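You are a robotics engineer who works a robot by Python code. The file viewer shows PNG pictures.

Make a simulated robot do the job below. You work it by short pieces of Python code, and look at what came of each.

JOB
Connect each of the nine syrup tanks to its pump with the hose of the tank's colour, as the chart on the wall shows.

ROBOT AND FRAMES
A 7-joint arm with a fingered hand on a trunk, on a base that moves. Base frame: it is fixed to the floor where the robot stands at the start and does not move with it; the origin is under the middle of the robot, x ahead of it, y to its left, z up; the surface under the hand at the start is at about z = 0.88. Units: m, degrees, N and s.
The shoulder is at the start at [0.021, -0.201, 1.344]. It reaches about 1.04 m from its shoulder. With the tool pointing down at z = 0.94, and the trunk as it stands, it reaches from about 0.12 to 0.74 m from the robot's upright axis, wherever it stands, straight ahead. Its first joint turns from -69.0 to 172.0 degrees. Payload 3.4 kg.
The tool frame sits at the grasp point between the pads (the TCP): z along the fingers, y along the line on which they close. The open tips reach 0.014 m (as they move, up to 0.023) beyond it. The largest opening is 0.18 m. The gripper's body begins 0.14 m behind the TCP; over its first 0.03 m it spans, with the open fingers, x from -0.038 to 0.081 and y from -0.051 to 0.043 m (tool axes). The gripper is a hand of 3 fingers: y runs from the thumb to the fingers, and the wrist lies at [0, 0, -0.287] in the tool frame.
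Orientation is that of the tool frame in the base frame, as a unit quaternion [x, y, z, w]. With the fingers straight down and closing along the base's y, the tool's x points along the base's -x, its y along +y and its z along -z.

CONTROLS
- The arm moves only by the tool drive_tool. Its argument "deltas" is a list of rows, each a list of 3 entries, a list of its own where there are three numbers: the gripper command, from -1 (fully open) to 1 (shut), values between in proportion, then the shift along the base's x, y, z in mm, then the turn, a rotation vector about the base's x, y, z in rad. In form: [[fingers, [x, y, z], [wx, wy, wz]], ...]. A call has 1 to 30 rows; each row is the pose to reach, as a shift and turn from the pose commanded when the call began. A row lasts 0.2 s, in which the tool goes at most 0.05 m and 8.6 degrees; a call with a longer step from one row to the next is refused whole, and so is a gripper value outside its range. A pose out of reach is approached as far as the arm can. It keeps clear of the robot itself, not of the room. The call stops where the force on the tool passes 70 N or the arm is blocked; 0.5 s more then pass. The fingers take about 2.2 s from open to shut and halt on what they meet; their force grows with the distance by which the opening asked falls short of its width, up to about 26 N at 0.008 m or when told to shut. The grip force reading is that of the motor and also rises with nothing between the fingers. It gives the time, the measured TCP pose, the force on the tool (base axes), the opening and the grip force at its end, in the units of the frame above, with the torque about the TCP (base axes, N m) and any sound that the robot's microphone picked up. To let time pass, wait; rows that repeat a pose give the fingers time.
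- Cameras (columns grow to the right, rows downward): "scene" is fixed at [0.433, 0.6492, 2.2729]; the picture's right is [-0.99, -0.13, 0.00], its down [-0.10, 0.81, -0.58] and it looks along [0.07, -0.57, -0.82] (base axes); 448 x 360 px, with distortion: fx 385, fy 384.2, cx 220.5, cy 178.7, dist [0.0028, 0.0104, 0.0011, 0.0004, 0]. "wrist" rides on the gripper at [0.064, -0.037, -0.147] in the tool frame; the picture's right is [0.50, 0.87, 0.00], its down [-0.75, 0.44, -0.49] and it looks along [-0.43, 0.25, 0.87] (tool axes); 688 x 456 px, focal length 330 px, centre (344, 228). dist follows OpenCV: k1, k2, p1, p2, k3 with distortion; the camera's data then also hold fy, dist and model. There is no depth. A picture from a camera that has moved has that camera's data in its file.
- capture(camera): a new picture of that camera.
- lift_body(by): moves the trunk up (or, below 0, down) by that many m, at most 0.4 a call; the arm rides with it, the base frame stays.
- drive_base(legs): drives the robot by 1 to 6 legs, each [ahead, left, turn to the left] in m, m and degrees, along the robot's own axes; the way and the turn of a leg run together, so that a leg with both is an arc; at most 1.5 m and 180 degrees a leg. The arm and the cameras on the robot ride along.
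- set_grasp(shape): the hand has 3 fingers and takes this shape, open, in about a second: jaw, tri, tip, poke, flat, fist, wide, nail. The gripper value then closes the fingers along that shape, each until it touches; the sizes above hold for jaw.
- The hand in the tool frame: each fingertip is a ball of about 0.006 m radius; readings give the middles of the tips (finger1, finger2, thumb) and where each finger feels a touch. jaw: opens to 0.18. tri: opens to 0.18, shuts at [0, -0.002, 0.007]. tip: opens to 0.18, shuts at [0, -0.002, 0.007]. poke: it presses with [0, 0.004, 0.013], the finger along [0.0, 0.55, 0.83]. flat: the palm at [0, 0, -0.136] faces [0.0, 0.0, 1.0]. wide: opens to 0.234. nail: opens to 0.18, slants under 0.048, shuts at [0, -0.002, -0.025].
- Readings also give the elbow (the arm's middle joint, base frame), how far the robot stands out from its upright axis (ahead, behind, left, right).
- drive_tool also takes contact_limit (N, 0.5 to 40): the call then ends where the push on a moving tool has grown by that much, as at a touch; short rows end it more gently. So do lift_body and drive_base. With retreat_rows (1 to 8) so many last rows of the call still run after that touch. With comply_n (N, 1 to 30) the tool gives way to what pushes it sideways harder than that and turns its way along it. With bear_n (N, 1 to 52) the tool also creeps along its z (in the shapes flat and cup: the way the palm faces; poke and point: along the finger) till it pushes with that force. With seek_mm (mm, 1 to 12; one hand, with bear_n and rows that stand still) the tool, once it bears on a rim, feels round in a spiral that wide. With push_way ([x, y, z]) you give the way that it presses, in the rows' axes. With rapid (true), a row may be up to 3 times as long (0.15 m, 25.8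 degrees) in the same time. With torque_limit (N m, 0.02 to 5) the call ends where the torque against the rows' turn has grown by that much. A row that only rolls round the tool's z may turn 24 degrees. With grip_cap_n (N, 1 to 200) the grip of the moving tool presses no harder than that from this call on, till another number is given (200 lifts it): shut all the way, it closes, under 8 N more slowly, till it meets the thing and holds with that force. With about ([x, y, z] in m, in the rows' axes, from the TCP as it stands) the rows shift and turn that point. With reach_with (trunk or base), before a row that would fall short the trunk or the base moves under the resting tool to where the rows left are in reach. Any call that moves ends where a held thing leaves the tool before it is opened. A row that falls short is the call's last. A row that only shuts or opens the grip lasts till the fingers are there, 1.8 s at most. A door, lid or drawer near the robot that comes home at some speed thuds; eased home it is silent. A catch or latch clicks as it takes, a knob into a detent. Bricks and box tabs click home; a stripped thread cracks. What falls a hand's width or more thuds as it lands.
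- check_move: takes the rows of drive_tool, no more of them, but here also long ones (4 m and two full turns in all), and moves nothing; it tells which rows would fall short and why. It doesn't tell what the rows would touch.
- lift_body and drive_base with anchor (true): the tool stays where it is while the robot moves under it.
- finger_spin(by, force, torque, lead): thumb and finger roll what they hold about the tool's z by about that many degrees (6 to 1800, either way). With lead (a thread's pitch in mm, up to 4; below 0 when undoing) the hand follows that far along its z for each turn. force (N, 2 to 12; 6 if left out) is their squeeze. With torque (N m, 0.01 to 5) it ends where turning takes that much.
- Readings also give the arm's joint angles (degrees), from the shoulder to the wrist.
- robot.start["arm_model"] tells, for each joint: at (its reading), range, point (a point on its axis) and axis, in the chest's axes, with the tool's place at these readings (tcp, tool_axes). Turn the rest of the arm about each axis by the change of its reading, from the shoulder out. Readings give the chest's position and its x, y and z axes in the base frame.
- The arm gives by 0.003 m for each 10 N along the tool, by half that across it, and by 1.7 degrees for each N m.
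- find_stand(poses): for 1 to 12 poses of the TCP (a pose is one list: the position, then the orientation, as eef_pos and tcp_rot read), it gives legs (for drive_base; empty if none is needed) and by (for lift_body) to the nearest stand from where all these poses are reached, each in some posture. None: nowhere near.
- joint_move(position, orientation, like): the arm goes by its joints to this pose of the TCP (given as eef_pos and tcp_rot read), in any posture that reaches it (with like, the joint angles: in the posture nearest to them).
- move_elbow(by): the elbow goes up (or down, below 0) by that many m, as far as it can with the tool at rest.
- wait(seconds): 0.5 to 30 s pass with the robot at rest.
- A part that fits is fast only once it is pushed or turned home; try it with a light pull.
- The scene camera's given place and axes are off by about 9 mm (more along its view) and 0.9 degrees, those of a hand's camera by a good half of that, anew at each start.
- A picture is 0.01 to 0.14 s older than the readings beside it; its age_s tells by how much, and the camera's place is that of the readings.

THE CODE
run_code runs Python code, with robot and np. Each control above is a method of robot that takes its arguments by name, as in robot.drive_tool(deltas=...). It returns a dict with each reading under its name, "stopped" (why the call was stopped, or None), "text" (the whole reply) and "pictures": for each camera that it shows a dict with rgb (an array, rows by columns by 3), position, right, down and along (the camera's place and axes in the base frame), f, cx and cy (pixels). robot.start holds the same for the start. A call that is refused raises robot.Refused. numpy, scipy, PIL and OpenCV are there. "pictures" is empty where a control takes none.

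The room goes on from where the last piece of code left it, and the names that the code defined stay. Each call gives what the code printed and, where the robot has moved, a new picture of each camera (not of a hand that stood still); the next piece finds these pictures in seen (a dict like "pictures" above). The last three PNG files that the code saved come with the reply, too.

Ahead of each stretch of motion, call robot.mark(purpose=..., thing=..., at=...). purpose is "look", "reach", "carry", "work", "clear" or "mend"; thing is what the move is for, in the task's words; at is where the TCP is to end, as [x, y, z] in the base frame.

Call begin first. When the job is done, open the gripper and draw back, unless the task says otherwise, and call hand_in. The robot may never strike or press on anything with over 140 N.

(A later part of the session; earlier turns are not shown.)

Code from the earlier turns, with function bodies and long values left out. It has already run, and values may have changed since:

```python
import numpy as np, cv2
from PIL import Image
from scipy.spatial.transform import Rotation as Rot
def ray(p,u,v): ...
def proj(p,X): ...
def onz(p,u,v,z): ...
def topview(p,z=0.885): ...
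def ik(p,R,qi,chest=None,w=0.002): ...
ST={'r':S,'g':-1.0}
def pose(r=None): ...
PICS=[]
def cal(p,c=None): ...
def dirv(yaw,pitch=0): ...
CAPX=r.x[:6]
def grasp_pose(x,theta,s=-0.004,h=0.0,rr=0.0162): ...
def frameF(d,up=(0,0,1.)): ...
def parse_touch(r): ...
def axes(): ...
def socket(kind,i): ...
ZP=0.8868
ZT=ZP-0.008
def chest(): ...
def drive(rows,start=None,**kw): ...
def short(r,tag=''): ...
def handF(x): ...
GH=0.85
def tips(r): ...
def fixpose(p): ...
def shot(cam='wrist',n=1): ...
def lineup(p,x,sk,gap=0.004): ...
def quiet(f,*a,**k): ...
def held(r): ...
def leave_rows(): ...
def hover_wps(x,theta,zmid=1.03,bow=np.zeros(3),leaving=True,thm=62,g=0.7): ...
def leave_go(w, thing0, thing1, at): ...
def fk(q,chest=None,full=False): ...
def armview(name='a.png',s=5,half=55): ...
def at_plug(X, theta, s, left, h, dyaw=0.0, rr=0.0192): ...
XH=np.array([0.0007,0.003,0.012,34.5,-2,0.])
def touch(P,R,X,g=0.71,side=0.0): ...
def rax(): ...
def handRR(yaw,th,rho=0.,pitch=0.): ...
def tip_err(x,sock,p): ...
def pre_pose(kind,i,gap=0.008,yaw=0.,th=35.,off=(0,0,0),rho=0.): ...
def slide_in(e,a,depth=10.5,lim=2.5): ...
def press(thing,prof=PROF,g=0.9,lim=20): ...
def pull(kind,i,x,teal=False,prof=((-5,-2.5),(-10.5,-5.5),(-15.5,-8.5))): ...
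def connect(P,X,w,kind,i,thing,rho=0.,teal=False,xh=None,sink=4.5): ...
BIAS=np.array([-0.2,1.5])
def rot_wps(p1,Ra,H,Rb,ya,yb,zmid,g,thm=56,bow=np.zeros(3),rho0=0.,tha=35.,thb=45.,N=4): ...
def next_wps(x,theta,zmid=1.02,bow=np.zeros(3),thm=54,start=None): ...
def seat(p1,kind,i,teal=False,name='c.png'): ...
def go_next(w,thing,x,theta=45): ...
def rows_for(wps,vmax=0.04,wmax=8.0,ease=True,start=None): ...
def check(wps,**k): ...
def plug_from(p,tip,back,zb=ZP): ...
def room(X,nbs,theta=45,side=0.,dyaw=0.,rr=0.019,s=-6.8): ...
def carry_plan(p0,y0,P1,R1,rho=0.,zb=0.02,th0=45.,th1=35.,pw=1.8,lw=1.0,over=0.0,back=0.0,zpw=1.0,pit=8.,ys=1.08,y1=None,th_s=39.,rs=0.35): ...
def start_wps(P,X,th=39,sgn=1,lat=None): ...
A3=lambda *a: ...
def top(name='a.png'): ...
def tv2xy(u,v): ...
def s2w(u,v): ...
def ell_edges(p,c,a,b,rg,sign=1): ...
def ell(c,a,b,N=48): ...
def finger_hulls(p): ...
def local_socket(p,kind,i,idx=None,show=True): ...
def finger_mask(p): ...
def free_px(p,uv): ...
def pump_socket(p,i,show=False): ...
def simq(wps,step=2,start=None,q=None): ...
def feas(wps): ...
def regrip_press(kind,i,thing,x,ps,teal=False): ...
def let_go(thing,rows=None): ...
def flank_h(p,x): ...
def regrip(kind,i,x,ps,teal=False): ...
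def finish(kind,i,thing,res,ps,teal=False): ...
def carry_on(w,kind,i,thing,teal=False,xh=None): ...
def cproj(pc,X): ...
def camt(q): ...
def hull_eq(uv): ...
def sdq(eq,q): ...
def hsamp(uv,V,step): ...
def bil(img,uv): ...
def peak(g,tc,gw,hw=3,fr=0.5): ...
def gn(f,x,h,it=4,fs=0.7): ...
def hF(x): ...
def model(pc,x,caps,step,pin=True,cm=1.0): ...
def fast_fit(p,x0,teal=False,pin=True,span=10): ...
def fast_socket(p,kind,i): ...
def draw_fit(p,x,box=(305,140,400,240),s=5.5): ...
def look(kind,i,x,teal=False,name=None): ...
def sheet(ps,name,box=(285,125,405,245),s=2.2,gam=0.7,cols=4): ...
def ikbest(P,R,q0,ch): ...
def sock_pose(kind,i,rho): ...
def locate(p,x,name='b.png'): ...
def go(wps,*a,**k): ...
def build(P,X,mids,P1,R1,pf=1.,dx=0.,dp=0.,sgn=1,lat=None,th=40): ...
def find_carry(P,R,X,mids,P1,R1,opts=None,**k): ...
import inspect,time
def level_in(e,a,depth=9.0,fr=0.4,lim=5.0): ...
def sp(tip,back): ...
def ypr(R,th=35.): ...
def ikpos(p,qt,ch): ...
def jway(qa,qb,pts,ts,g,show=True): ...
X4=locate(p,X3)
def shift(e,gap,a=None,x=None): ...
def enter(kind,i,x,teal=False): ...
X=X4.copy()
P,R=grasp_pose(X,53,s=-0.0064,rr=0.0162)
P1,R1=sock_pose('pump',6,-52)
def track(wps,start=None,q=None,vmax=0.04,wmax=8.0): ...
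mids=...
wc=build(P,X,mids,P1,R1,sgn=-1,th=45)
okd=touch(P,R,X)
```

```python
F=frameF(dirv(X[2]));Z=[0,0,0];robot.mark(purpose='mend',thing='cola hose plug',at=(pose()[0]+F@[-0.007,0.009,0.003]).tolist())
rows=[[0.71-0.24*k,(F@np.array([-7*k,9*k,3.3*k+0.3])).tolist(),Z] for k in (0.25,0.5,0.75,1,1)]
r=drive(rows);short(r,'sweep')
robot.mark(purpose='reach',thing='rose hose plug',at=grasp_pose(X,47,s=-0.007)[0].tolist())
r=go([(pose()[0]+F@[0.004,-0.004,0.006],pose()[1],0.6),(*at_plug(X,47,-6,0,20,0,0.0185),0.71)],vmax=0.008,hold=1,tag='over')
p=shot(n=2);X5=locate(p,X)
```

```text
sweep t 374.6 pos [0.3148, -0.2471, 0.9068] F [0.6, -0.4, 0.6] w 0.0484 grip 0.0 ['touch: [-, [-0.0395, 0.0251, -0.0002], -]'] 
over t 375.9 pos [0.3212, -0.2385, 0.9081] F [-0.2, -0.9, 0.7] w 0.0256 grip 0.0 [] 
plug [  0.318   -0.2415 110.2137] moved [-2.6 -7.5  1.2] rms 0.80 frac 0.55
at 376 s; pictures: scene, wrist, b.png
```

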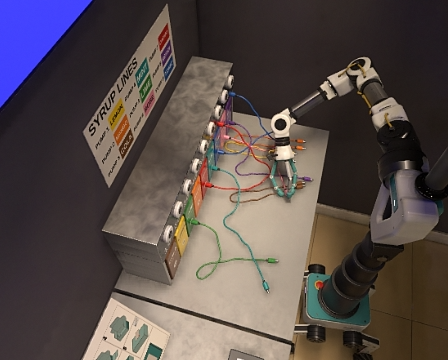

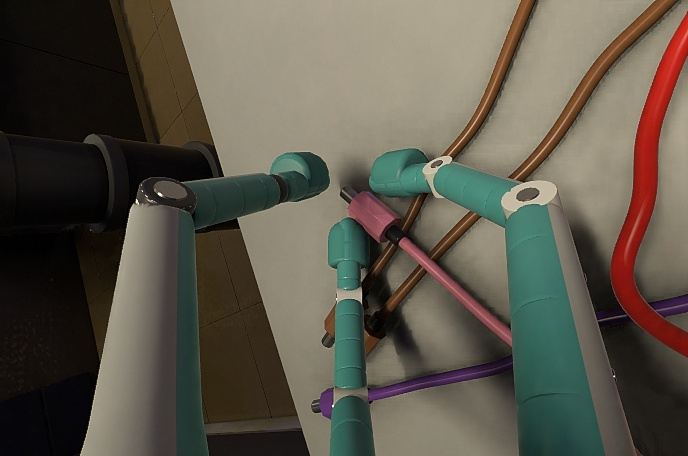

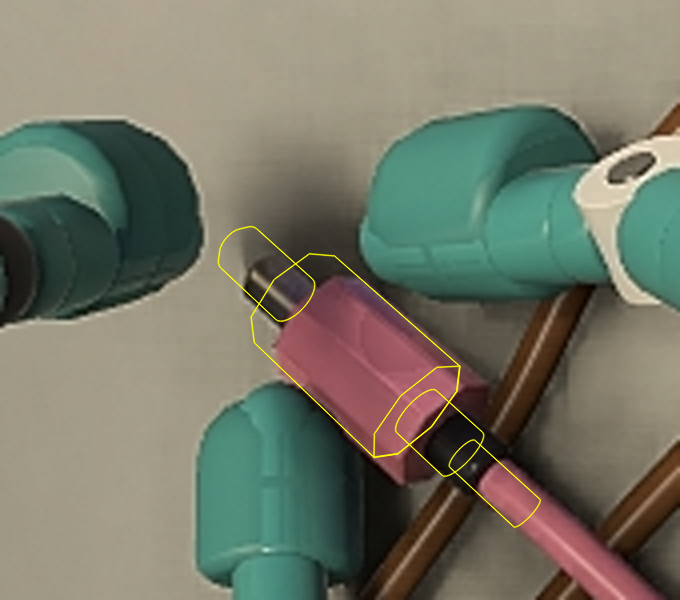

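```python
Xg=plug_from(p,(343,190),(403,240));print(Xg);X5=locate(p,Xg);pc=cal(p);F=frameF(dirv(X5[2]));c=np.r_[X5[:2],ZT]
for nm,uv,z in (('b1 collar',(363,290),ZP),('b1 tip',(325,344),ZP),('b1 hose',(378,268),ZT+0.005),('b1 hose',(410,217),ZT+0.003),('b1 hose',(420,197),ZT+0.0025),('b1 hose',(460,148),ZT+0.0025),('b2 collar',(378,322),ZP),('b2 hose',(410,283),ZT+0.004),('b2 hose',(455,235),ZT+0.003)):
    q=onz(pc,*uv,z);print(nm,q.round(4),((q-c)@F*1000).round(1))
pp,Rm=pose();print([((pp+Rm@np.array(t)-c)@F*1000).round(1) for t in ST['r']['fingertips']],CAPX)
cr=p['rgb'][170:370,300:470];Image.fromarray((255*(cv2.resize(cr,None,fx=5,fy=5,interpolation=cv2.INTER_CUBIC)/255.)**0.55).astype(np.uint8)).save('a.png')
```

```text
[  0.3205  -0.2473 112.8939]
plug [  0.3198  -0.2465 111.9357] moved [-0.7  0.8 -1. ] rms 0.61 frac 0.70
b1 collar [ 0.2909 -0.2798  0.8868] [-20.   39.3   8. ]
b1 tip [ 0.2451 -0.2981  0.8868] [-19.9  88.5   8. ]
b1 hose [ 0.3051 -0.2728  0.8838] [-18.8  23.5   5. ]
b1 hose [ 0.3366 -0.2575  0.8818] [-16.4 -11.5   3. ]
b1 hose [ 0.3468 -0.2513  0.8813] [-14.5 -23.3   2.5]
b1 hose [ 0.3767 -0.2421  0.8813] [-17.1 -54.4   2.5]
b2 collar [ 0.2904 -0.2996  0.8868] [-38.3  47.1   8. ]
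b2 hose [ 0.3182 -0.2884  0.8828] [-38.3  17.1   4. ]
b2 hose [ 0.3527 -0.2777  0.8818] [-41.2 -18.9   3. ]
[array([  3.6, -20. ,  17.7]), array([ 6.4, 12.4, 18.1]), array([25.8, -5.3, 36.9])] [30.5014  0.0116  0.0055 -0.018   0.0063  0.0102]
at 376 s; pictures: b.png, a.png
```

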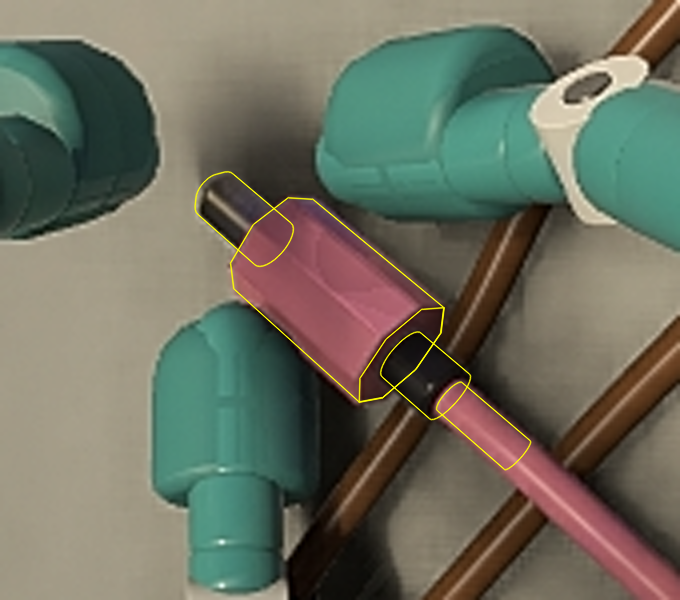

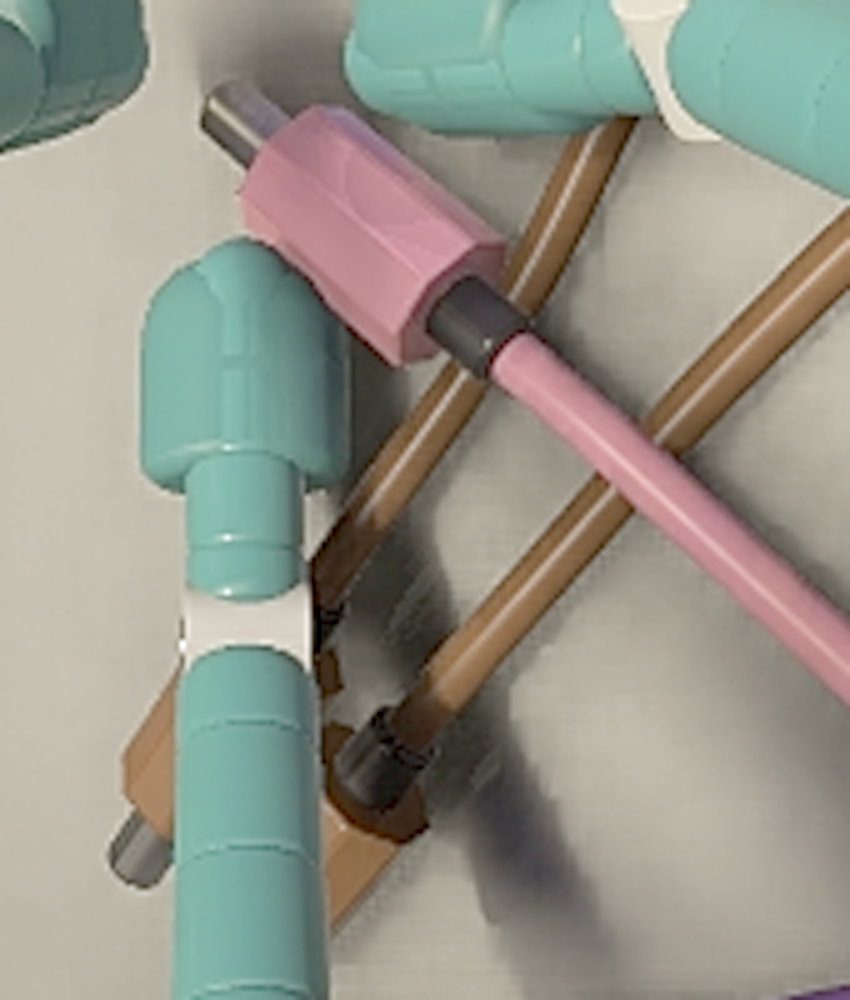

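```python
X=X5.copy();X[2]+=4;P,R=grasp_pose(X,48,s=-0.006);P1,R1=sock_pose('pump',6,-52)
mids=[(0.362,-0.232,0.98,80,-10,0),(0.43,-0.232,1.04,53,-24,0),(0.505,-0.25,1.085,26,-38,-1),(0.57,-0.278,1.112,4,-48,-1)]
wc=build(P,X,mids,P1,R1,sgn=-1,th=42);okf,t=feas([(P,R,0.7)]+wc);print(t)
if okf:
    robot.mark(purpose='reach',thing='rose hose plug',at=P.tolist())
    r=go([(P+[0,0,0.011],R,0.71),(P+[0,0,0.007],R,0.71)],vmax=0.008,tag='over');okd=touch(P,R,X)
    if okd: ok,x,ps=connect(P,X,wc,'pump',6,'rose hose plug',rho=-52,sink=5)
    else: p=shot();Image.fromarray(draw_fit(p,None,box=(300,140,420,300))).save('a.png')
```

```text
every row is in reach
over t 377.0 pos [0.324, -0.2506, 0.9053] F [-0.3, -0.2, 0.3] w 0.0257 grip 0.1 [] 
touch t 378.3 pos [0.3215, -0.2507, 0.9] F [0.2, 0.6, 1.5] w 0.0258 grip 0.0 [] STOP: stopped in row 4: the force on the tool changed by as much as was asked; the commanded pose now lies on the ro
   off (mm, along/side/up) [0.2 0.3 2.6] tip heights [0.0099, 0.0101, 0.0286]
close t 380.2 pos [0.3226, -0.2508, 0.8983] F [1.0, -1.0, 5.8] w 0.0162 grip 10.0 ['mean force: [-0.01, -0.61, 4.44]', 'touch: [[0.0079, 0.0046, 0.0068], [-0.0078, 0.0038, 0.0069], [-0.0003, -0.0101, 0.0089]]'] 
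   tips [[11.9, 5.0, 5.7], [-12.4, 4.7, 7.4], [-0.3, -11.1, 5.9]] D 15.9
go t 384.0 pos [0.6046, -0.3035, 1.126] F [0.3, -0.7, 1.0] w 0.0128 grip 2.7 ['touch: [[0.0098, 0.0051, 0.0069], [-0.008, 0.0051, 0.0088], [0.0002, -0.0032, 0.0106]]'] 
   tips [[15.2, 3.8, 6.9], [-12.4, 7.0, 7.9], [-0.6, -9.6, 6.2]] D 15.0
   cmd-meas [-0.5  1.6  1.7] [60.0, 89.1, -86.1, 123.3, -16.9, -14.6, -25.8]
NOT HELD
NOT DONE
at 384 s; pictures: scene, wrist, a.png
```

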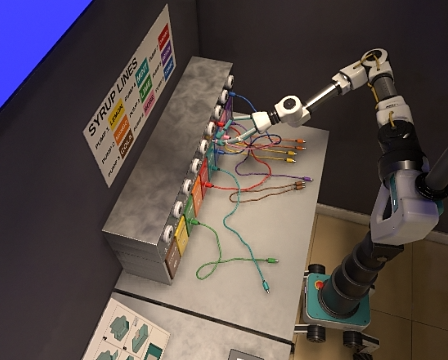

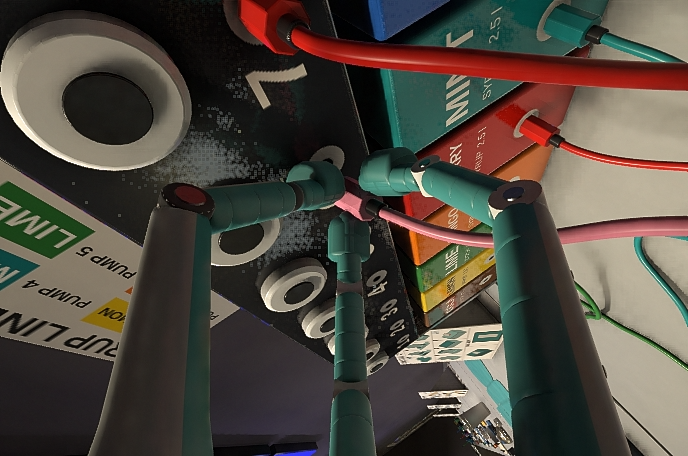

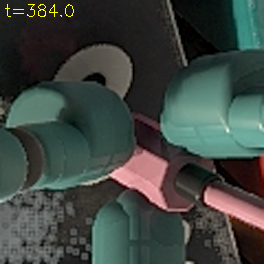

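```python
p=shot();rr_=robot.capture(camera='wrist');print(rr_['text'][:600]);print(ST['r']['text'])
Image.fromarray(draw_fit(p,None,box=(290,130,410,250),s=7)).save('a.png')
p,sk,x,e,a=look('pump',6,XH,False,'fit.png')
```

```text
taken
time: 384.0
eef_pos: [0.6046, -0.3035, 1.126]
tcp_rot: [-0.373, 0.732, -0.052, 0.567]
ft_force: [0.3, -0.7, 1.0]
moment: [-0.01, -0.02, 0.02]
gripper_width: 0.0128
grip_force: 2.7
shape: jaw
fingertips: [[0.0152, 0.0038, 0.0069], [-0.0124, 0.007, 0.0079], [-0.0006, -0.0096, 0.0062]]
touch: [[0.0098, 0.0051, 0.0069], [-0.008, 0.0051, 0.0088], [0.0002, -0.0032, 0.0106]]
joint angles: [60.0, 89.1, -86.1, 123.3, -16.9, -14.6, -25.8]
elbow: [0.0592, -0.5839, 1.3067]
joints allow a turn about the tool's z of: [200.0, -150.0]
trunk travel left (down, up): [-0.432, 0.111]
robot x, y, heading: [-0.0003, -0.0017, 0.1]
stands out: [0.624, 0.257, 0.238, 0.665]
chest position: [0.0041, -0.0081, 1.3241]
chest axes: [[1.0, 0.0, -0.0087], [0.0001, 1.0, 0.0059], [0.0087, -0.0059, 0.9999]]
look t 384.0 x [-0.3  5.3  9.7] [34.3  1.5 -7.6] err [-10.5   0.6   1.5] [ 1.7 -1.1] sock [-0.8 -0.4 -0.1] (25, 49) (85, 0.62) touch [[-2.5, -10.1, 1.8], [-0.5, 7.7, 0.7], [5.5, -0.7, 6.5]]
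at 389 s; pictures: a.png, fit.png
```

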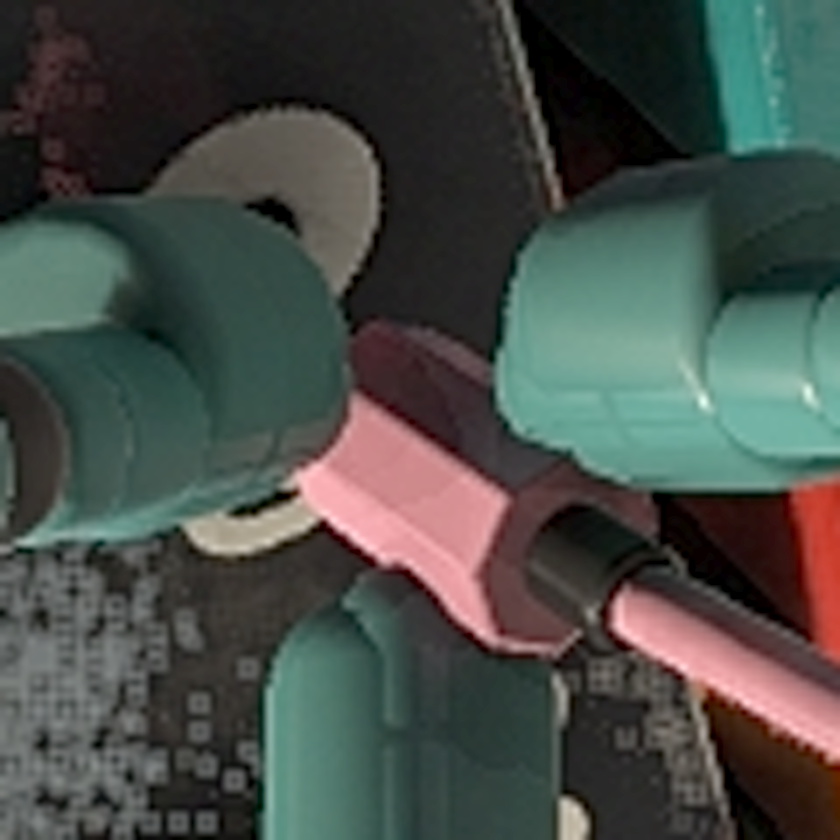

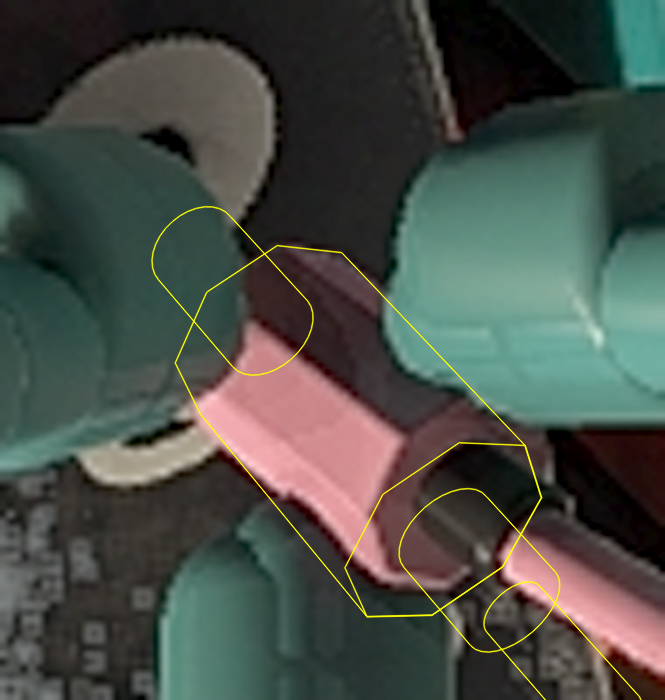

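```python
src=inspect.getsource(fast_fit)
src=src.replace("def fast_fit(p,x0,teal=False,pin=True,span=10):","def fast_fit2(p,x0,teal=False,pin=True,span=10,hyp=None,sy=6):")
src=src.replace("for dt,ro in ((0,0),(-6,0),(6,0),(0,-15),(0,15)):","for dt,yw,ro in hyp or ((0,0,0),(-7,0,0),(7,0,0),(0,0,-15),(0,0,15),(0,-8,0),(0,8,0)):")
src=src.replace("x0[3]+dt,-2.5,ro]","x0[3]+dt,x0[4]+yw,ro]").replace("8,3,10])","8,sy,10])")
src=src.replace("x=max(best,key=lambda a:a[0])[1];","p['score']=max(b[0] for b in best);x=max(best,key=lambda a:a[0])[1];")
exec(src);FF2SRC=src
ims=[]
for th,yw in ((25,18),(35,10),(35,18),(35,26),(45,10),(45,18),(55,5),(55,14)):
    t0=time.time();x=fast_fit2(p,np.r_[0,0.004,0.011,th,yw,0],hyp=((0,0,0),(0,0,-15),(0,0,15),(0,0,-25),(0,0,25)));e,a=tip_err(x,sk,p)
    print(th,yw,'score %.3f'%p['score'],(x[:3]*1000).round(1),x[3:].round(1),e.round(1),a.round(1),p['fit'],round(time.time()-t0,2));ims.append(draw_fit(p,p['xraw'],s=3.6))
Image.fromarray(np.vstack([np.hstack(ims[:4]),np.hstack(ims[4:])])).save('a.png')
```

```text
25 18 score 1.775 [-0.1  6.4 11.3] [28.6 13.4  5.2] [-10.7   5.9  -2.9] [13.6 -6.5] (149, 0.5) 0.07
35 10 score 1.856 [ 0.5  5.1 11.2] [33.  11.  32.3] [-9.8  4.2  0.2] [11.2 -2.3] (154, 0.5) 0.06
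35 18 score 1.703 [ 0.1  5.1 11. ] [ 33.3  12.2 -28.9] [-10.    5.2   0.5] [12.4 -2. ] (153, 0.58) 0.06
35 26 score 1.662 [-4.1  7.  12.2] [31.4 26.6  5.5] [-12.5  15.8  -2.4] [26.8 -3.4] (120, 0.55) 0.06
45 10 score 1.780 [ 0.4  5.  11.4] [ 33.9  10.9 -12.7] [-9.5  4.3  0.6] [11.  -1.4] (150, 0.49) 0.06
45 18 score 1.652 [-2.4  5.  12.3] [37.5 18.5  7.7] [-9.7 10.5  1.8] [18.6  2.2] (127, 0.58) 0.06
55 5 score 1.645 [ 0.3  2.4 12.6] [ 50.4   5.5 -16.6] [-7.5  1.8  9.7] [ 5.5 15. ] (118, 0.57) 0.06
55 14 score 1.625 [-0.7  4.9 11.8] [35.9 13.8 -7.6] [-9.4  6.7  1.4] [13.9  0.6] (129, 0.45) 0.06
at 389 s; pictures: a.png
```

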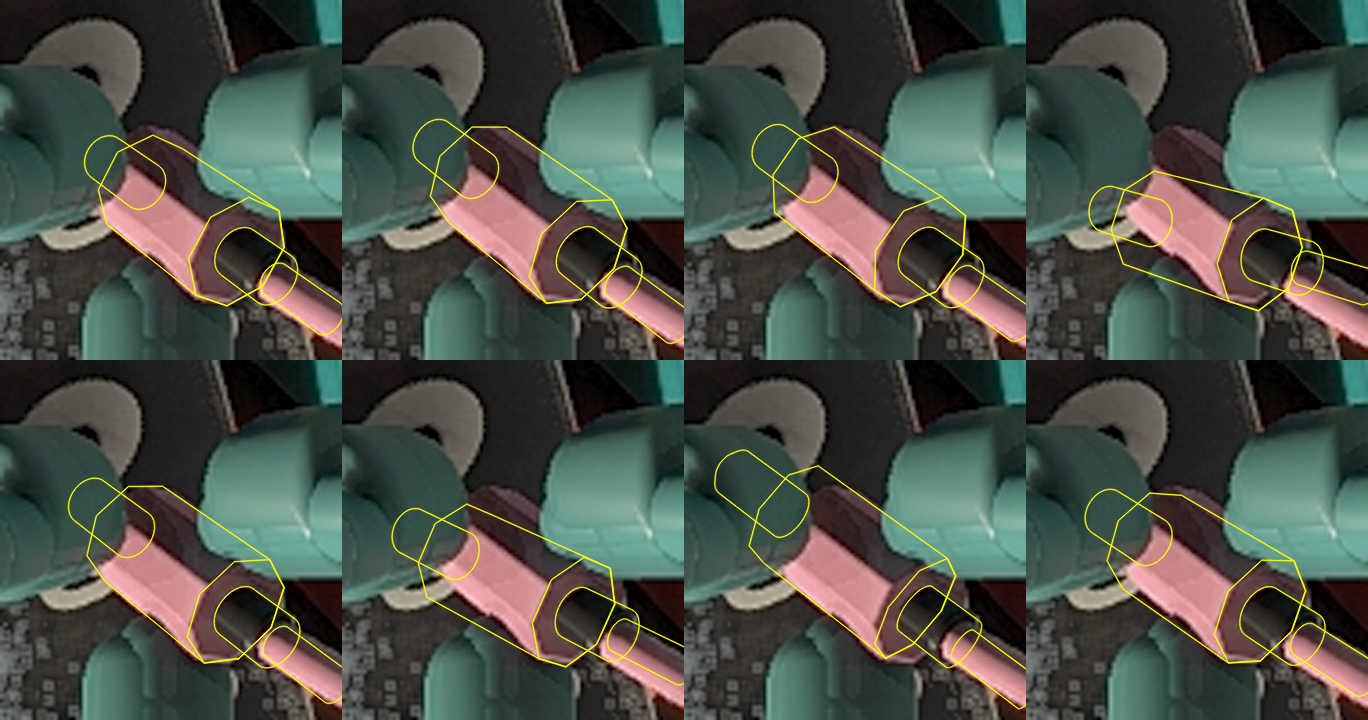

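```python
HYP=((0,0,0),(-7,0,0),(7,0,0),(0,0,-15),(0,0,15),(0,-7,0),(0,7,0),(0,-7,-15),(0,7,15),(0,7,-15),(0,-7,15))
def look(kind,i,x,teal=False,name=None):
    p=shot();sk=fast_socket(p,kind,i)
    x0=np.r_[XH[:4],-2.5,0] if abs(x[3]-35)>14 else np.r_[x[:3],(x[3]*2+35)/3,x[4] if abs(x[4]+2.5)>4 else -2.5,0]
    x=fast_fit2(p,x0,teal,hyp=HYP,sy=3.5);e,a=tip_err(x,sk,p);p['x']=x
    t=parse_touch(p['r']);F0=handF(np.r_[x[:5],0]);h=[None if b is None else ((np.array(b)-x[:3])@F0*1000).round(1).tolist() for b in t]
    print('look t',p['r']['time'],'x',(x[:3]*1000).round(1),x[3:].round(1),'err',e.round(1),a.round(1),'sock',((sk-socket(kind,i))@np.stack([*axes(),[0,0,1]],1)*1000).round(1),p['ring'],p['fit'],'touch',h)
    if name: Image.fromarray(draw_fit(p,p['xraw'],s=7)).save(name)
    return p,sk,x,e,a
def held(r):
    k=sum(t is not None for t in parse_touch(r))
    return (k==3 or (r['grip_force']>6 and k>=2)) and 'left the tool' not in (r['stopped'] or '')
exec(inspect.getsource(shift).replace("dz(a[0]+1,6)","dz(a[0]+1,8)")) if False else None
def shift(e,gap,a=None,x=None):
    n,l,u=rax();v=-n*(e[0]+gap)-l*(e[1]-BIAS[0])-u*(e[2]-BIAS[1]);rv=np.zeros(3)
    if a is not None:
        dz=lambda d,m:float(np.clip(np.sign(d)*max(abs(d)-3,0),-m,m));rv=np.radians(l*dz(a[1]-1.5,7)-u*dz(a[0]+1,8))
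        v=v+np.cross(rv,-pose()[1]@(x[:3]+handF(x)[:,0]*0.027)*1000)
    N=int(max(2,np.ceil(np.linalg.norm(v)/6),np.ceil(np.degrees(np.linalg.norm(rv))/3)))
    r=drive([[GH,(v*(i+1)/N).tolist(),(rv*(i+1)/N).tolist()] for i in range(N)]);short(r,'shift');return r
res,ps=enter('pump',6,np.r_[0.0004,0.005,0.0113,33.5,11,0]);ok=False
if res is not None: ok,x=finish('pump',6,'rose hose plug',res,ps)
if not ps: ps=[shot()]
sheet(ps[-8:],'a.png',cols=min(4,len(ps)),s=2.2,box=(285,125,405,245));print(ok)
```

```text
look t 384.0 x [ 0.5  5.4 11.3] [32.7 10.3 -5.1] err [-9.8  3.9 -0.2] [10.4 -2.6] sock [-0.8 -0.3 -0.2] (25, 50) (158, 0.49) touch [[-5.2, -8.5, 2.6], [-0.4, 8.7, 1.6], [4.0, -0.5, 7.6]]
shift t 389.7 pos [0.6051, -0.3036, 1.1256] F [0.6, -0.6, 0.5] w 0.0128 grip 0.1 ['touch: [[0.0089, 0.0066, 0.0066], [-0.0086, 0.0065, 0.008], -]'] STOP: stopped in row 1: the held thing left the tool; the commanded pose is now the measured one
NOT HELD
False
at 390 s; pictures: scene, wrist, a.png
```

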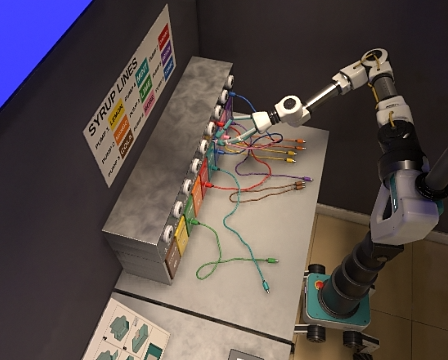

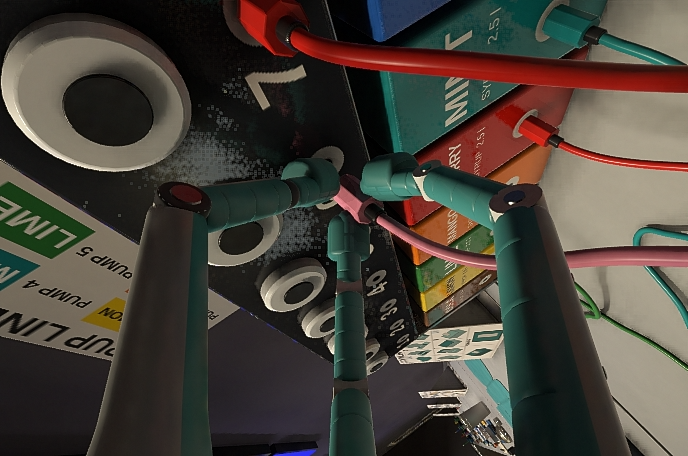

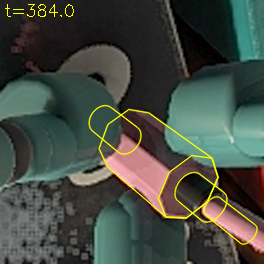

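```python
print(ST['r']['text']);r=ST['r']
p=dict(seen['wrist']);p['pos'],p['R']=pose(r);p['tips']=np.array(r['fingertips']);p['cam']='wrist';p['r']={k:v for k,v in r.items() if k!='pictures'};fixpose(p)
x=fast_fit2(p,np.r_[0,0.005,0.011,33,3,0],hyp=HYP);e,a=tip_err(x,sk,p);print((x[:3]*1000).round(1),x[3:].round(1),e.round(1),a.round(1),p['fit'])
Image.fromarray(draw_fit(p,p['xraw'],s=7)).save('a.png')
```

```text
time: 389.7
eef_pos: [0.6051, -0.3036, 1.1256]
tcp_rot: [-0.374, 0.732, -0.051, 0.567]
ft_force: [0.6, -0.6, 0.5]
moment: [0.01, -0.04, 0.03]
gripper_width: 0.0128
grip_force: 0.1
shape: jaw
fingertips: [[0.013, 0.0075, 0.008], [-0.0122, 0.0071, 0.0081], [-0.0004, -0.013, 0.0074]]
touch: [[0.0089, 0.0066, 0.0066], [-0.0086, 0.0065, 0.008], -]
joint angles: [59.7, 89.1, -86.0, 123.2, -17.6, -14.4, -25.1]
elbow: [0.0592, -0.5839, 1.3067]
joints allow a turn about the tool's z of: [190.0, -150.0]
trunk travel left (down, up): [-0.432, 0.111]
robot x, y, heading: [-0.0003, -0.0017, 0.1]
stands out: [0.627, 0.257, 0.238, 0.665]
chest position: [0.0042, -0.0083, 1.3241]
chest axes: [[1.0, 0.0, -0.0088], [0.0, 1.0, 0.0061], [0.0088, -0.0061, 0.9999]]
stopped in row 1: the held thing left the tool; the commanded pose is now the measured one
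[ 0.9  5.3 11.1] [31.8  9.2 -1.1] [-10.    2.3  -0.3] [ 9.3 -3.5] (165, 0.5)
at 390 s; pictures: a.png
```

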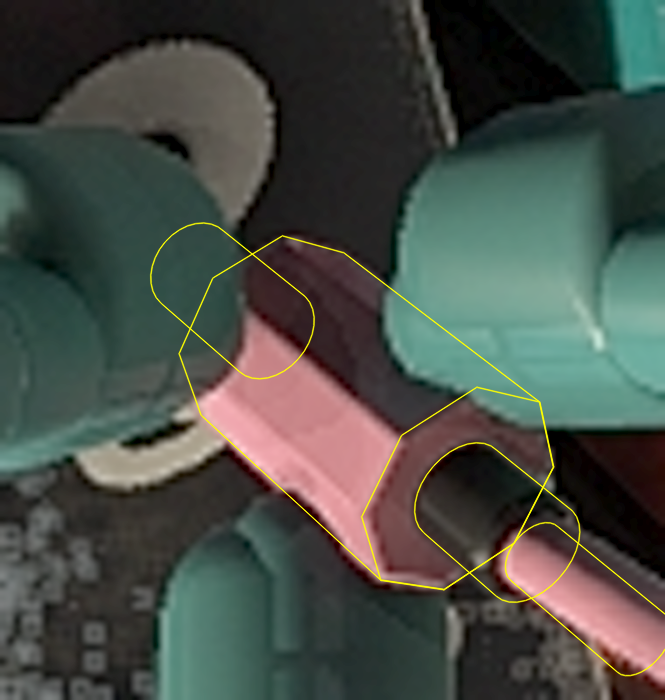

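```python
GH=0.89;Z=[0,0,0]
r=drive([[GH,Z,Z],[GH,Z,Z]],grip_cap_n=11);short(r,'firm');tips(r)
res,ps=enter('pump',6,np.r_[0.0004,0.005,0.0113,33.5,7,0]);ok=False
if res is not None: ok,x=finish('pump',6,'rose hose plug',res,ps)
if not ps: ps=[shot()]
sheet(ps[-8:],'a.png',cols=min(4,len(ps)),s=2.2,box=(285,125,405,245));print(ok)
```

```text
firm t 391.6 pos [0.6054, -0.3017, 1.1265] F [-0.4, -0.5, 0.3] w 0.0107 grip 5.2 ['mean force: [-0.17, -0.13, -0.01]', 'touch: [[0.0088, 0.0036, 0.0074], [-0.0087, 0.0054, 0.0073], [0.0002, -0.0018, 0.0084]]'] 
   tips [[13.2, 4.2, 7.3], [-11.8, 5.0, 7.3], [0.5, -5.7, 4.8]] D 10.3
look t 391.6 x [ 0.5  6.7 12.5] [24.9 12.   0.1] err [-10.    5.9  -5.6] [ 12.2 -10.2] sock [-0.7  1.1  0.8] (26, 41) (137, 0.59) touch [[-5.0, -7.5, 4.9], [-2.2, 9.8, 3.4], [-0.1, 0.3, 9.4]]
shift t 393.0 pos [0.6051, -0.3017, 1.1263] F [-0.5, 0.4, 0.5] w 0.0108 grip 0.0 ['heard: thud'] STOP: stopped in row 2: the held thing left the tool; the commanded pose is now the measured one
NOT HELD
False
at 393 s; pictures: scene, wrist, a.png
```

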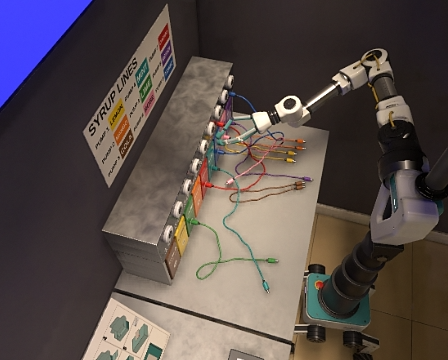

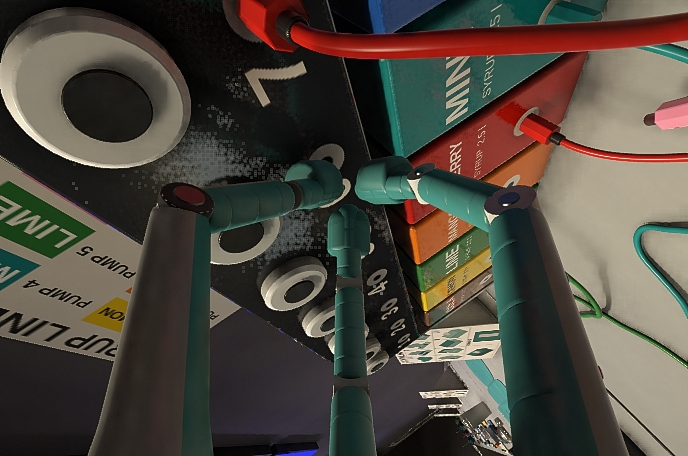

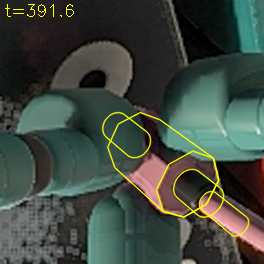

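```python
GH=0.85;top()
```

```text
at 393 s; pictures: a.png
```

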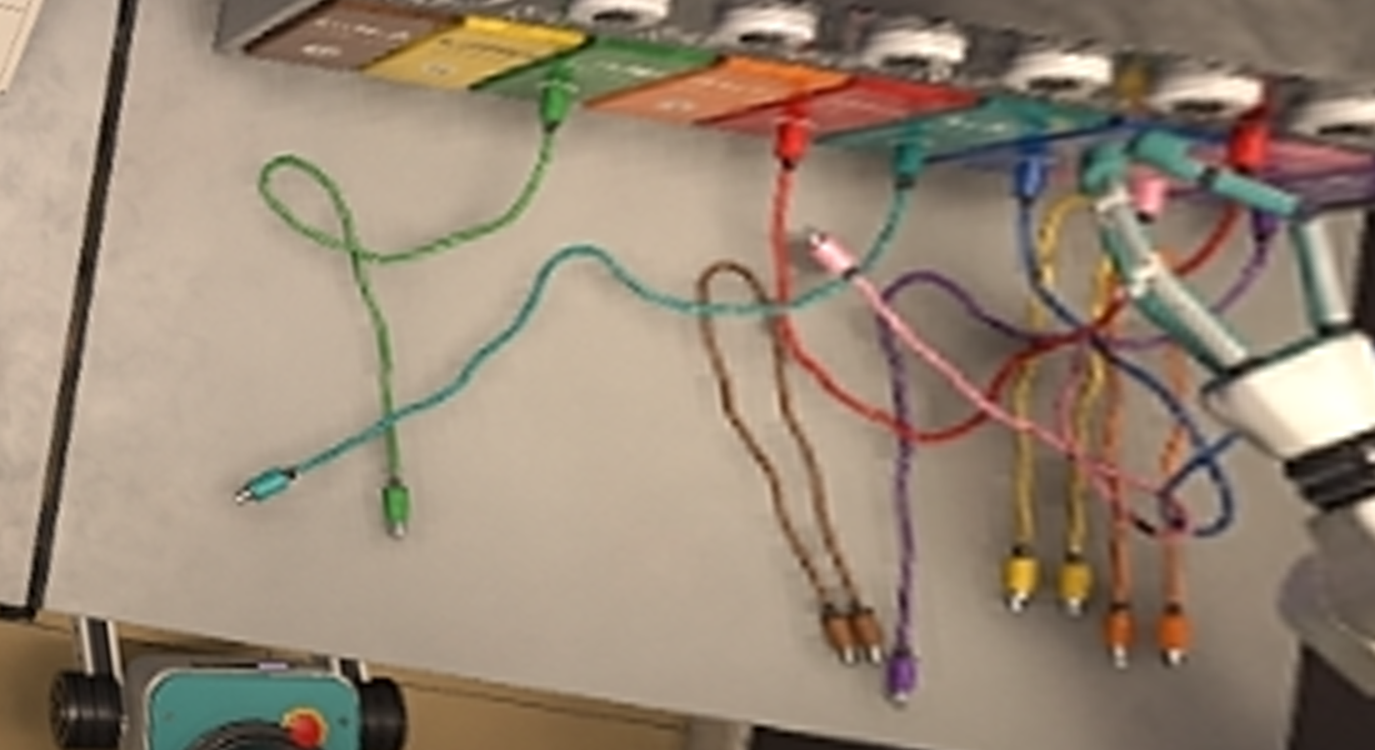

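```python
pS=PICS[-1];pW=shot(n=2)
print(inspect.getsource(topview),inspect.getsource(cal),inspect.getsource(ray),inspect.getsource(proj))
cr=pW['rgb'][0:260,488:688];Image.fromarray(cv2.resize(cr,None,fx=4,fy=4,interpolation=cv2.INTER_CUBIC)).save('a.png')
cr=pS['rgb'][130:210,195:305];Image.fromarray(cv2.resize(cr,None,fx=10,fy=10,interpolation=cv2.INTER_CUBIC)).save('b.png')
```

```text
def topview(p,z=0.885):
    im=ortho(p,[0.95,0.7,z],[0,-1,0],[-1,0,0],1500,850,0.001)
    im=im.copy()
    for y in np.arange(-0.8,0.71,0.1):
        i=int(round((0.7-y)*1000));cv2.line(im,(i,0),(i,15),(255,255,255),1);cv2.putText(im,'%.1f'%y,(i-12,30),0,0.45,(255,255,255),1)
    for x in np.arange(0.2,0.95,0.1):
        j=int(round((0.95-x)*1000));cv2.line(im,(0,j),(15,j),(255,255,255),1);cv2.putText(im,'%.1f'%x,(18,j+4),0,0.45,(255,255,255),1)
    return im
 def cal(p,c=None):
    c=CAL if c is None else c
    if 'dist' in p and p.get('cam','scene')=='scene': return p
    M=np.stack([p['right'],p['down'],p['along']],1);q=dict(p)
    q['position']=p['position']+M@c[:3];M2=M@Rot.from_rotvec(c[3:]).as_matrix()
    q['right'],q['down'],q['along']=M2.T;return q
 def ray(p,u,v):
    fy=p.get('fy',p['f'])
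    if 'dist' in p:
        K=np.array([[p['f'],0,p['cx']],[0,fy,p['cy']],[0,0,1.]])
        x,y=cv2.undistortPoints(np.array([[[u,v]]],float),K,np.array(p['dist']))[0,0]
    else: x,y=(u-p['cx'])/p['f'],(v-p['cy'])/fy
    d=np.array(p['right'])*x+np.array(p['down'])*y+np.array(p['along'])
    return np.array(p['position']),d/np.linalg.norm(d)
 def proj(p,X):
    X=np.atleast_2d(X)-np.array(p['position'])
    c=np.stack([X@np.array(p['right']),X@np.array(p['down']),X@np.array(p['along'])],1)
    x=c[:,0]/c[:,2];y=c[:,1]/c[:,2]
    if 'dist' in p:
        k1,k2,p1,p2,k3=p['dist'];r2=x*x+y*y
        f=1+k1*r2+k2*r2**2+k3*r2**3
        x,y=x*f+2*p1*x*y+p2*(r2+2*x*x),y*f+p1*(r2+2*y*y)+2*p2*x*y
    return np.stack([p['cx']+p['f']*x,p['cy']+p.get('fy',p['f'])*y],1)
at 393 s; pictures: a.png, b.png
```

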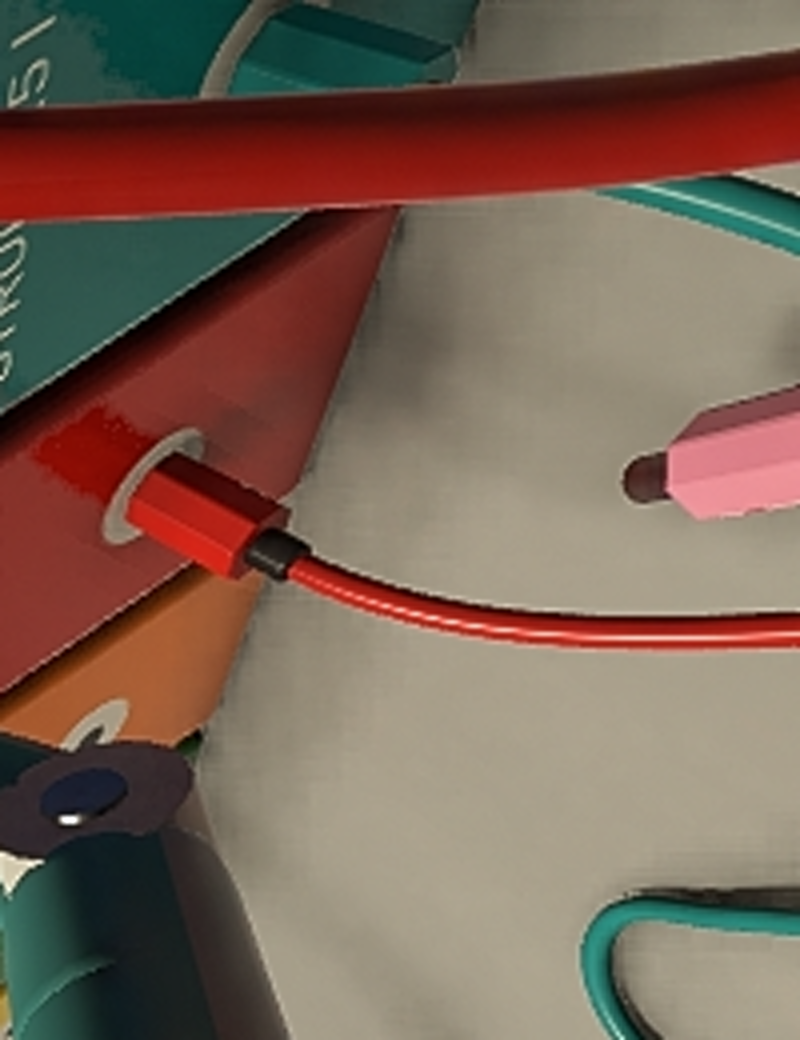

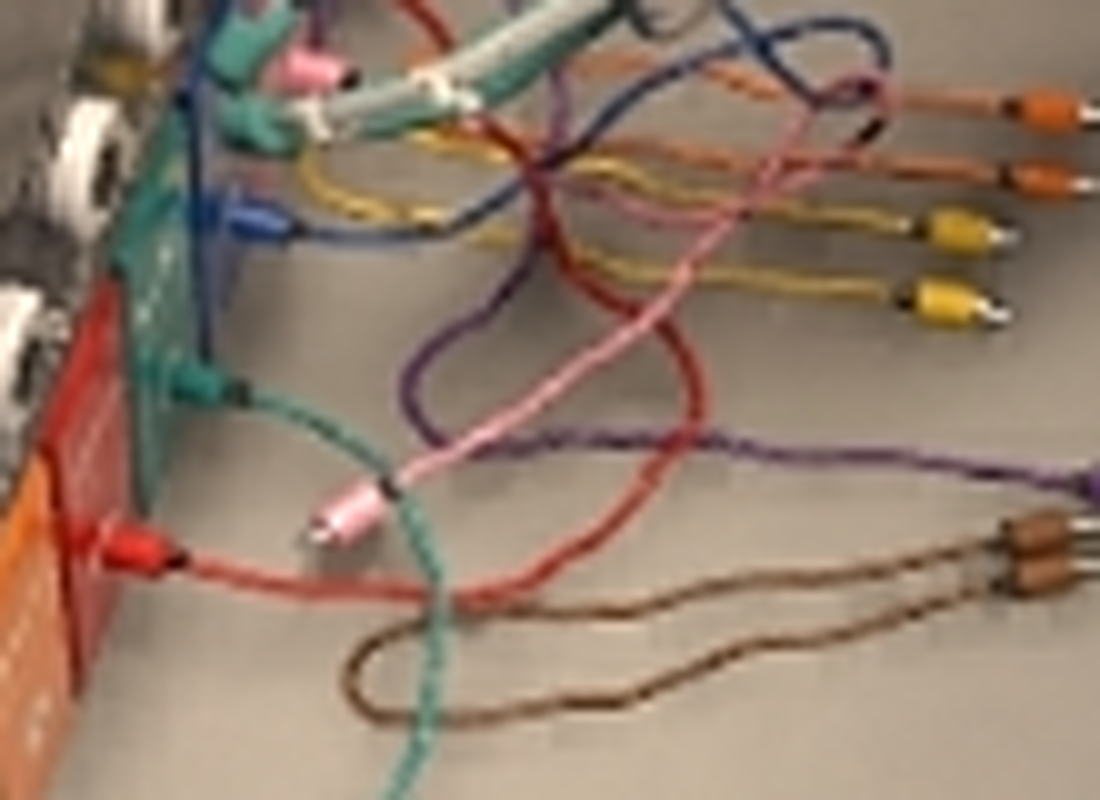

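```python
def sray(u,v):
    o,d=ray(pS,u,v);a=(o+d*(0.885-o[2])/d[2])[:2];a=np.r_[a+[0.047-0.026*a[1],0.031-0.024*a[1]],0.885];d=a-o;return o,d/np.linalg.norm(d)
def tri(r1,r2):
    (o1,d1),(o2,d2)=r1,r2;t=np.linalg.lstsq(np.stack([d1,-d2],1),o2-o1,rcond=None)[0];a,b=o1+t[0]*d1,o2+t[1]*d2;return a,np.linalg.norm(a-b)
sc=lambda u,v:sray(195+u/10-0.45,130+v/10-0.45);wc_=lambda u,v:ray(cal(pW),488+u/4-0.375,v/4-0.375)
print('tip',tri(wc_(632,480),sc(314,532)));print('front',tri(wc_(700,462),sc(332,522)));print('red collar',tri(wc_(280,553),sc(177,560)),socket('tank',5)-axes()[0]*0.031)
for z in (0.9,0.92,0.94):
    f=lambda r:r[0]+r[1]*(z-r[0][2])/r[1][2]
    print(z,f(sc(314,532)).round(3),f(sc(390,487)).round(3),f(sc(660,315)).round(3))
```

```text
tip (array([ 0.5812, -0.2385,  0.924 ]), np.float64(0.0010918921088688795))
front (array([ 0.5737, -0.2447,  0.9233]), np.float64(0.0018637407834805205))
red collar (array([ 0.6303, -0.2069,  0.9363]), np.float64(0.005624397201281452)) [ 0.6299 -0.2056  0.9385]
0.9 [ 0.585 -0.255  0.9  ] [ 0.556 -0.282  0.9  ] [ 0.448 -0.39   0.9  ]
0.92 [ 0.583 -0.241  0.92 ] [ 0.554 -0.268  0.92 ] [ 0.448 -0.374  0.92 ]
0.94 [ 0.58  -0.228  0.94 ] [ 0.552 -0.255  0.94 ] [ 0.448 -0.359  0.94 ]
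at 393 s; pictures: none, as the robot has not moved
```

```python
last=None
for q in PICS:
    if q.get('cam')!='wrist' or 'r' not in q: continue
    r=q['r']
    try: t=parse_touch(r)
    except Exception: continue
    if sum(b is not None for b in t)<2 or r['time']==last: continue
    last=r['time'];tp=np.array(r['fingertips'])*1000
    print(r['time'],'z %.3f'%r['eef_pos'][2],'g',r['grip_force'],'w',r['gripper_width'],'D %.1f'%((tp[0,1]+tp[1,1])/2-tp[2,1]),'th',None if 'x' not in q else q['x'][3:5].round(0),sum(b is not None for b in t))
```

```text
8.8 z 0.899 g 0.0 w 0.0267 D 31.6 th None 2
9.8 z 0.899 g 22.1 w 0.0203 D 9.7 th None 3
11.3 z 0.962 g 19.7 w 0.0194 D 10.2 th None 3
23.2 z 0.951 g 13.2 w 0.0175 D 11.0 th None 3
25.1 z 0.953 g 13.1 w 0.0175 D 11.0 th None 3
28.7 z 0.951 g 15.0 w 0.0179 D 10.8 th None 3
34.5 z 0.946 g 25.9 w 0.0184 D 17.4 th None 3
37.1 z 0.949 g 26.0 w 0.0186 D 17.8 th None 3
38.5 z 0.950 g 26.2 w 0.0171 D 16.1 th None 3
40.9 z 0.952 g 25.4 w 0.0145 D 17.1 th None 3
42.5 z 0.947 g 26.4 w 0.0177 D 17.8 th None 3
53.1 z 0.898 g 26.2 w 0.0217 D 11.0 th None 3
55.9 z 0.894 g 12.8 w 0.0214 D 13.5 th None 3
57.3 z 0.952 g 23.3 w 0.0202 D 9.3 th None 3
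66.0 z 0.895 g 10.8 w 0.0178 D 14.3 th None 3
67.4 z 0.941 g 7.2 w 0.0166 D 14.9 th None 3
80.2 z 0.897 g 12.8 w 0.0193 D 13.8 th None 3
81.5 z 0.917 g 13.0 w 0.0186 D 12.9 th None 3
83.7 z 0.980 g 13.1 w 0.0177 D 10.6 th None 3
91.3 z 0.900 g 4.7 w 0.0171 D 17.7 th None 3
92.6 z 0.910 g 4.8 w 0.017 D 17.7 th None 3
95.6 z 0.909 g 5.0 w 0.017 D 17.7 th None 3
97.5 z 0.955 g 5.5 w 0.0166 D 15.4 th None 3
100.4 z 0.945 g 5.0 w 0.0159 D 13.7 th None 3
104.4 z 0.945 g 5.0 w 0.0134 D 11.4 th None 2
115.2 z 0.896 g 12.6 w 0.0216 D 17.1 th None 3
116.5 z 0.916 g 12.3 w 0.0204 D 16.2 th None 3
120.4 z 0.945 g 12.1 w 0.0177 D 16.2 th None 3
122.2 z 0.946 g 11.7 w 0.0177 D 16.2 th None 3
143.9 z 0.949 g 11.5 w 0.019 D 15.8 th None 3
145.2 z 0.949 g 12.0 w 0.0189 D 16.3 th None 3
148.0 z 0.949 g 12.0 w 0.0207 D 14.1 th None 3
149.3 z 0.947 g 11.6 w 0.0197 D 14.4 th None 3
151.5 z 0.951 g 26.1 w 0.019 D 12.9 th None 3
152.7 z 0.948 g 25.9 w 0.0196 D 12.8 th None 3
171.8 z 0.949 g 12.2 w 0.0173 D 14.8 th None 3
182.2 z 0.947 g 10.6 w 0.0182 D 16.6 th None 3
185.0 z 0.946 g 11.1 w 0.0185 D 13.3 th None 3
186.0 z 0.947 g 11.1 w 0.0184 D 12.1 th None 3
187.7 z 0.948 g 11.1 w 0.0184 D 13.2 th None 3
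188.9 z 0.947 g 10.8 w 0.0183 D 13.4 th None 3
208.6 z 0.948 g 11.1 w 0.019 D 15.3 th None 3
210.2 z 0.950 g 11.2 w 0.0171 D 16.2 th None 3
211.5 z 0.948 g 11.4 w 0.0193 D 15.5 th None 3
214.9 z 0.948 g 25.9 w 0.0176 D 12.7 th None 3
234.6 z 1.124 g 10.9 w 0.0186 D 12.4 th None 3
237.5 z 1.123 g 11.2 w 0.0192 D 10.8 th None 3
238.7 z 1.123 g 11.1 w 0.0182 D 10.5 th None 3
240.2 z 1.123 g 11.4 w 0.018 D 10.8 th None 3
241.6 z 1.123 g 0.0 w 0.0244 D 17.4 th None 2
249.4 z 1.126 g 15.1 w 0.0158 D 12.7 th None 3
252.7 z 1.120 g 17.9 w 0.0173 D 19.9 th None 3
256.1 z 1.123 g 25.8 w 0.0177 D 16.0 th None 3
273.0 z 1.123 g 11.0 w 0.0202 D 16.4 th None 3
276.3 z 1.123 g 11.4 w 0.0204 D 13.5 th None 3
278.6 z 1.120 g 22.4 w 0.0197 D 20.8 th None 3
281.0 z 1.124 g 26.1 w 0.0205 D 19.5 th None 3
283.2 z 1.120 g 25.9 w 0.0216 D 20.5 th None 3
303.3 z 0.947 g 10.2 w 0.0165 D 15.2 th None 3
305.7 z 0.951 g 10.8 w 0.0177 D 11.8 th None 3
321.5 z 0.947 g 10.9 w 0.0181 D 16.1 th [30. -3.] 3
323.5 z 0.947 g 10.6 w 0.0203 D 12.1 th [31. -3.] 3
326.8 z 0.947 g 26.3 w 0.0187 D 10.4 th [35. -2.] 3
348.3 z 0.945 g 10.9 w 0.0184 D 11.2 th [25. -4.] 3
349.9 z 0.951 g 10.8 w 0.0171 D 11.8 th [23. -4.] 3
352.2 z 0.952 g 10.6 w 0.0186 D 8.9 th [24. -1.] 3
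353.4 z 0.951 g 11.1 w 0.0182 D 9.4 th [23. -3.] 3
354.7 z 0.947 g 10.9 w 0.018 D 10.1 th [29. -3.] 3
356.9 z 0.941 g 18.1 w 0.0171 D 20.1 th [25. -1.] 3
359.7 z 0.943 g 26.1 w 0.0184 D 21.0 th [26. -2.] 3
384.0 z 1.126 g 2.7 w 0.0128 D 15.0 th None 3
391.6 z 1.127 g 5.2 w 0.0107 D 10.3 th [25. 12.] 3
at 393 s; pictures: none, as the robot has not moved
```

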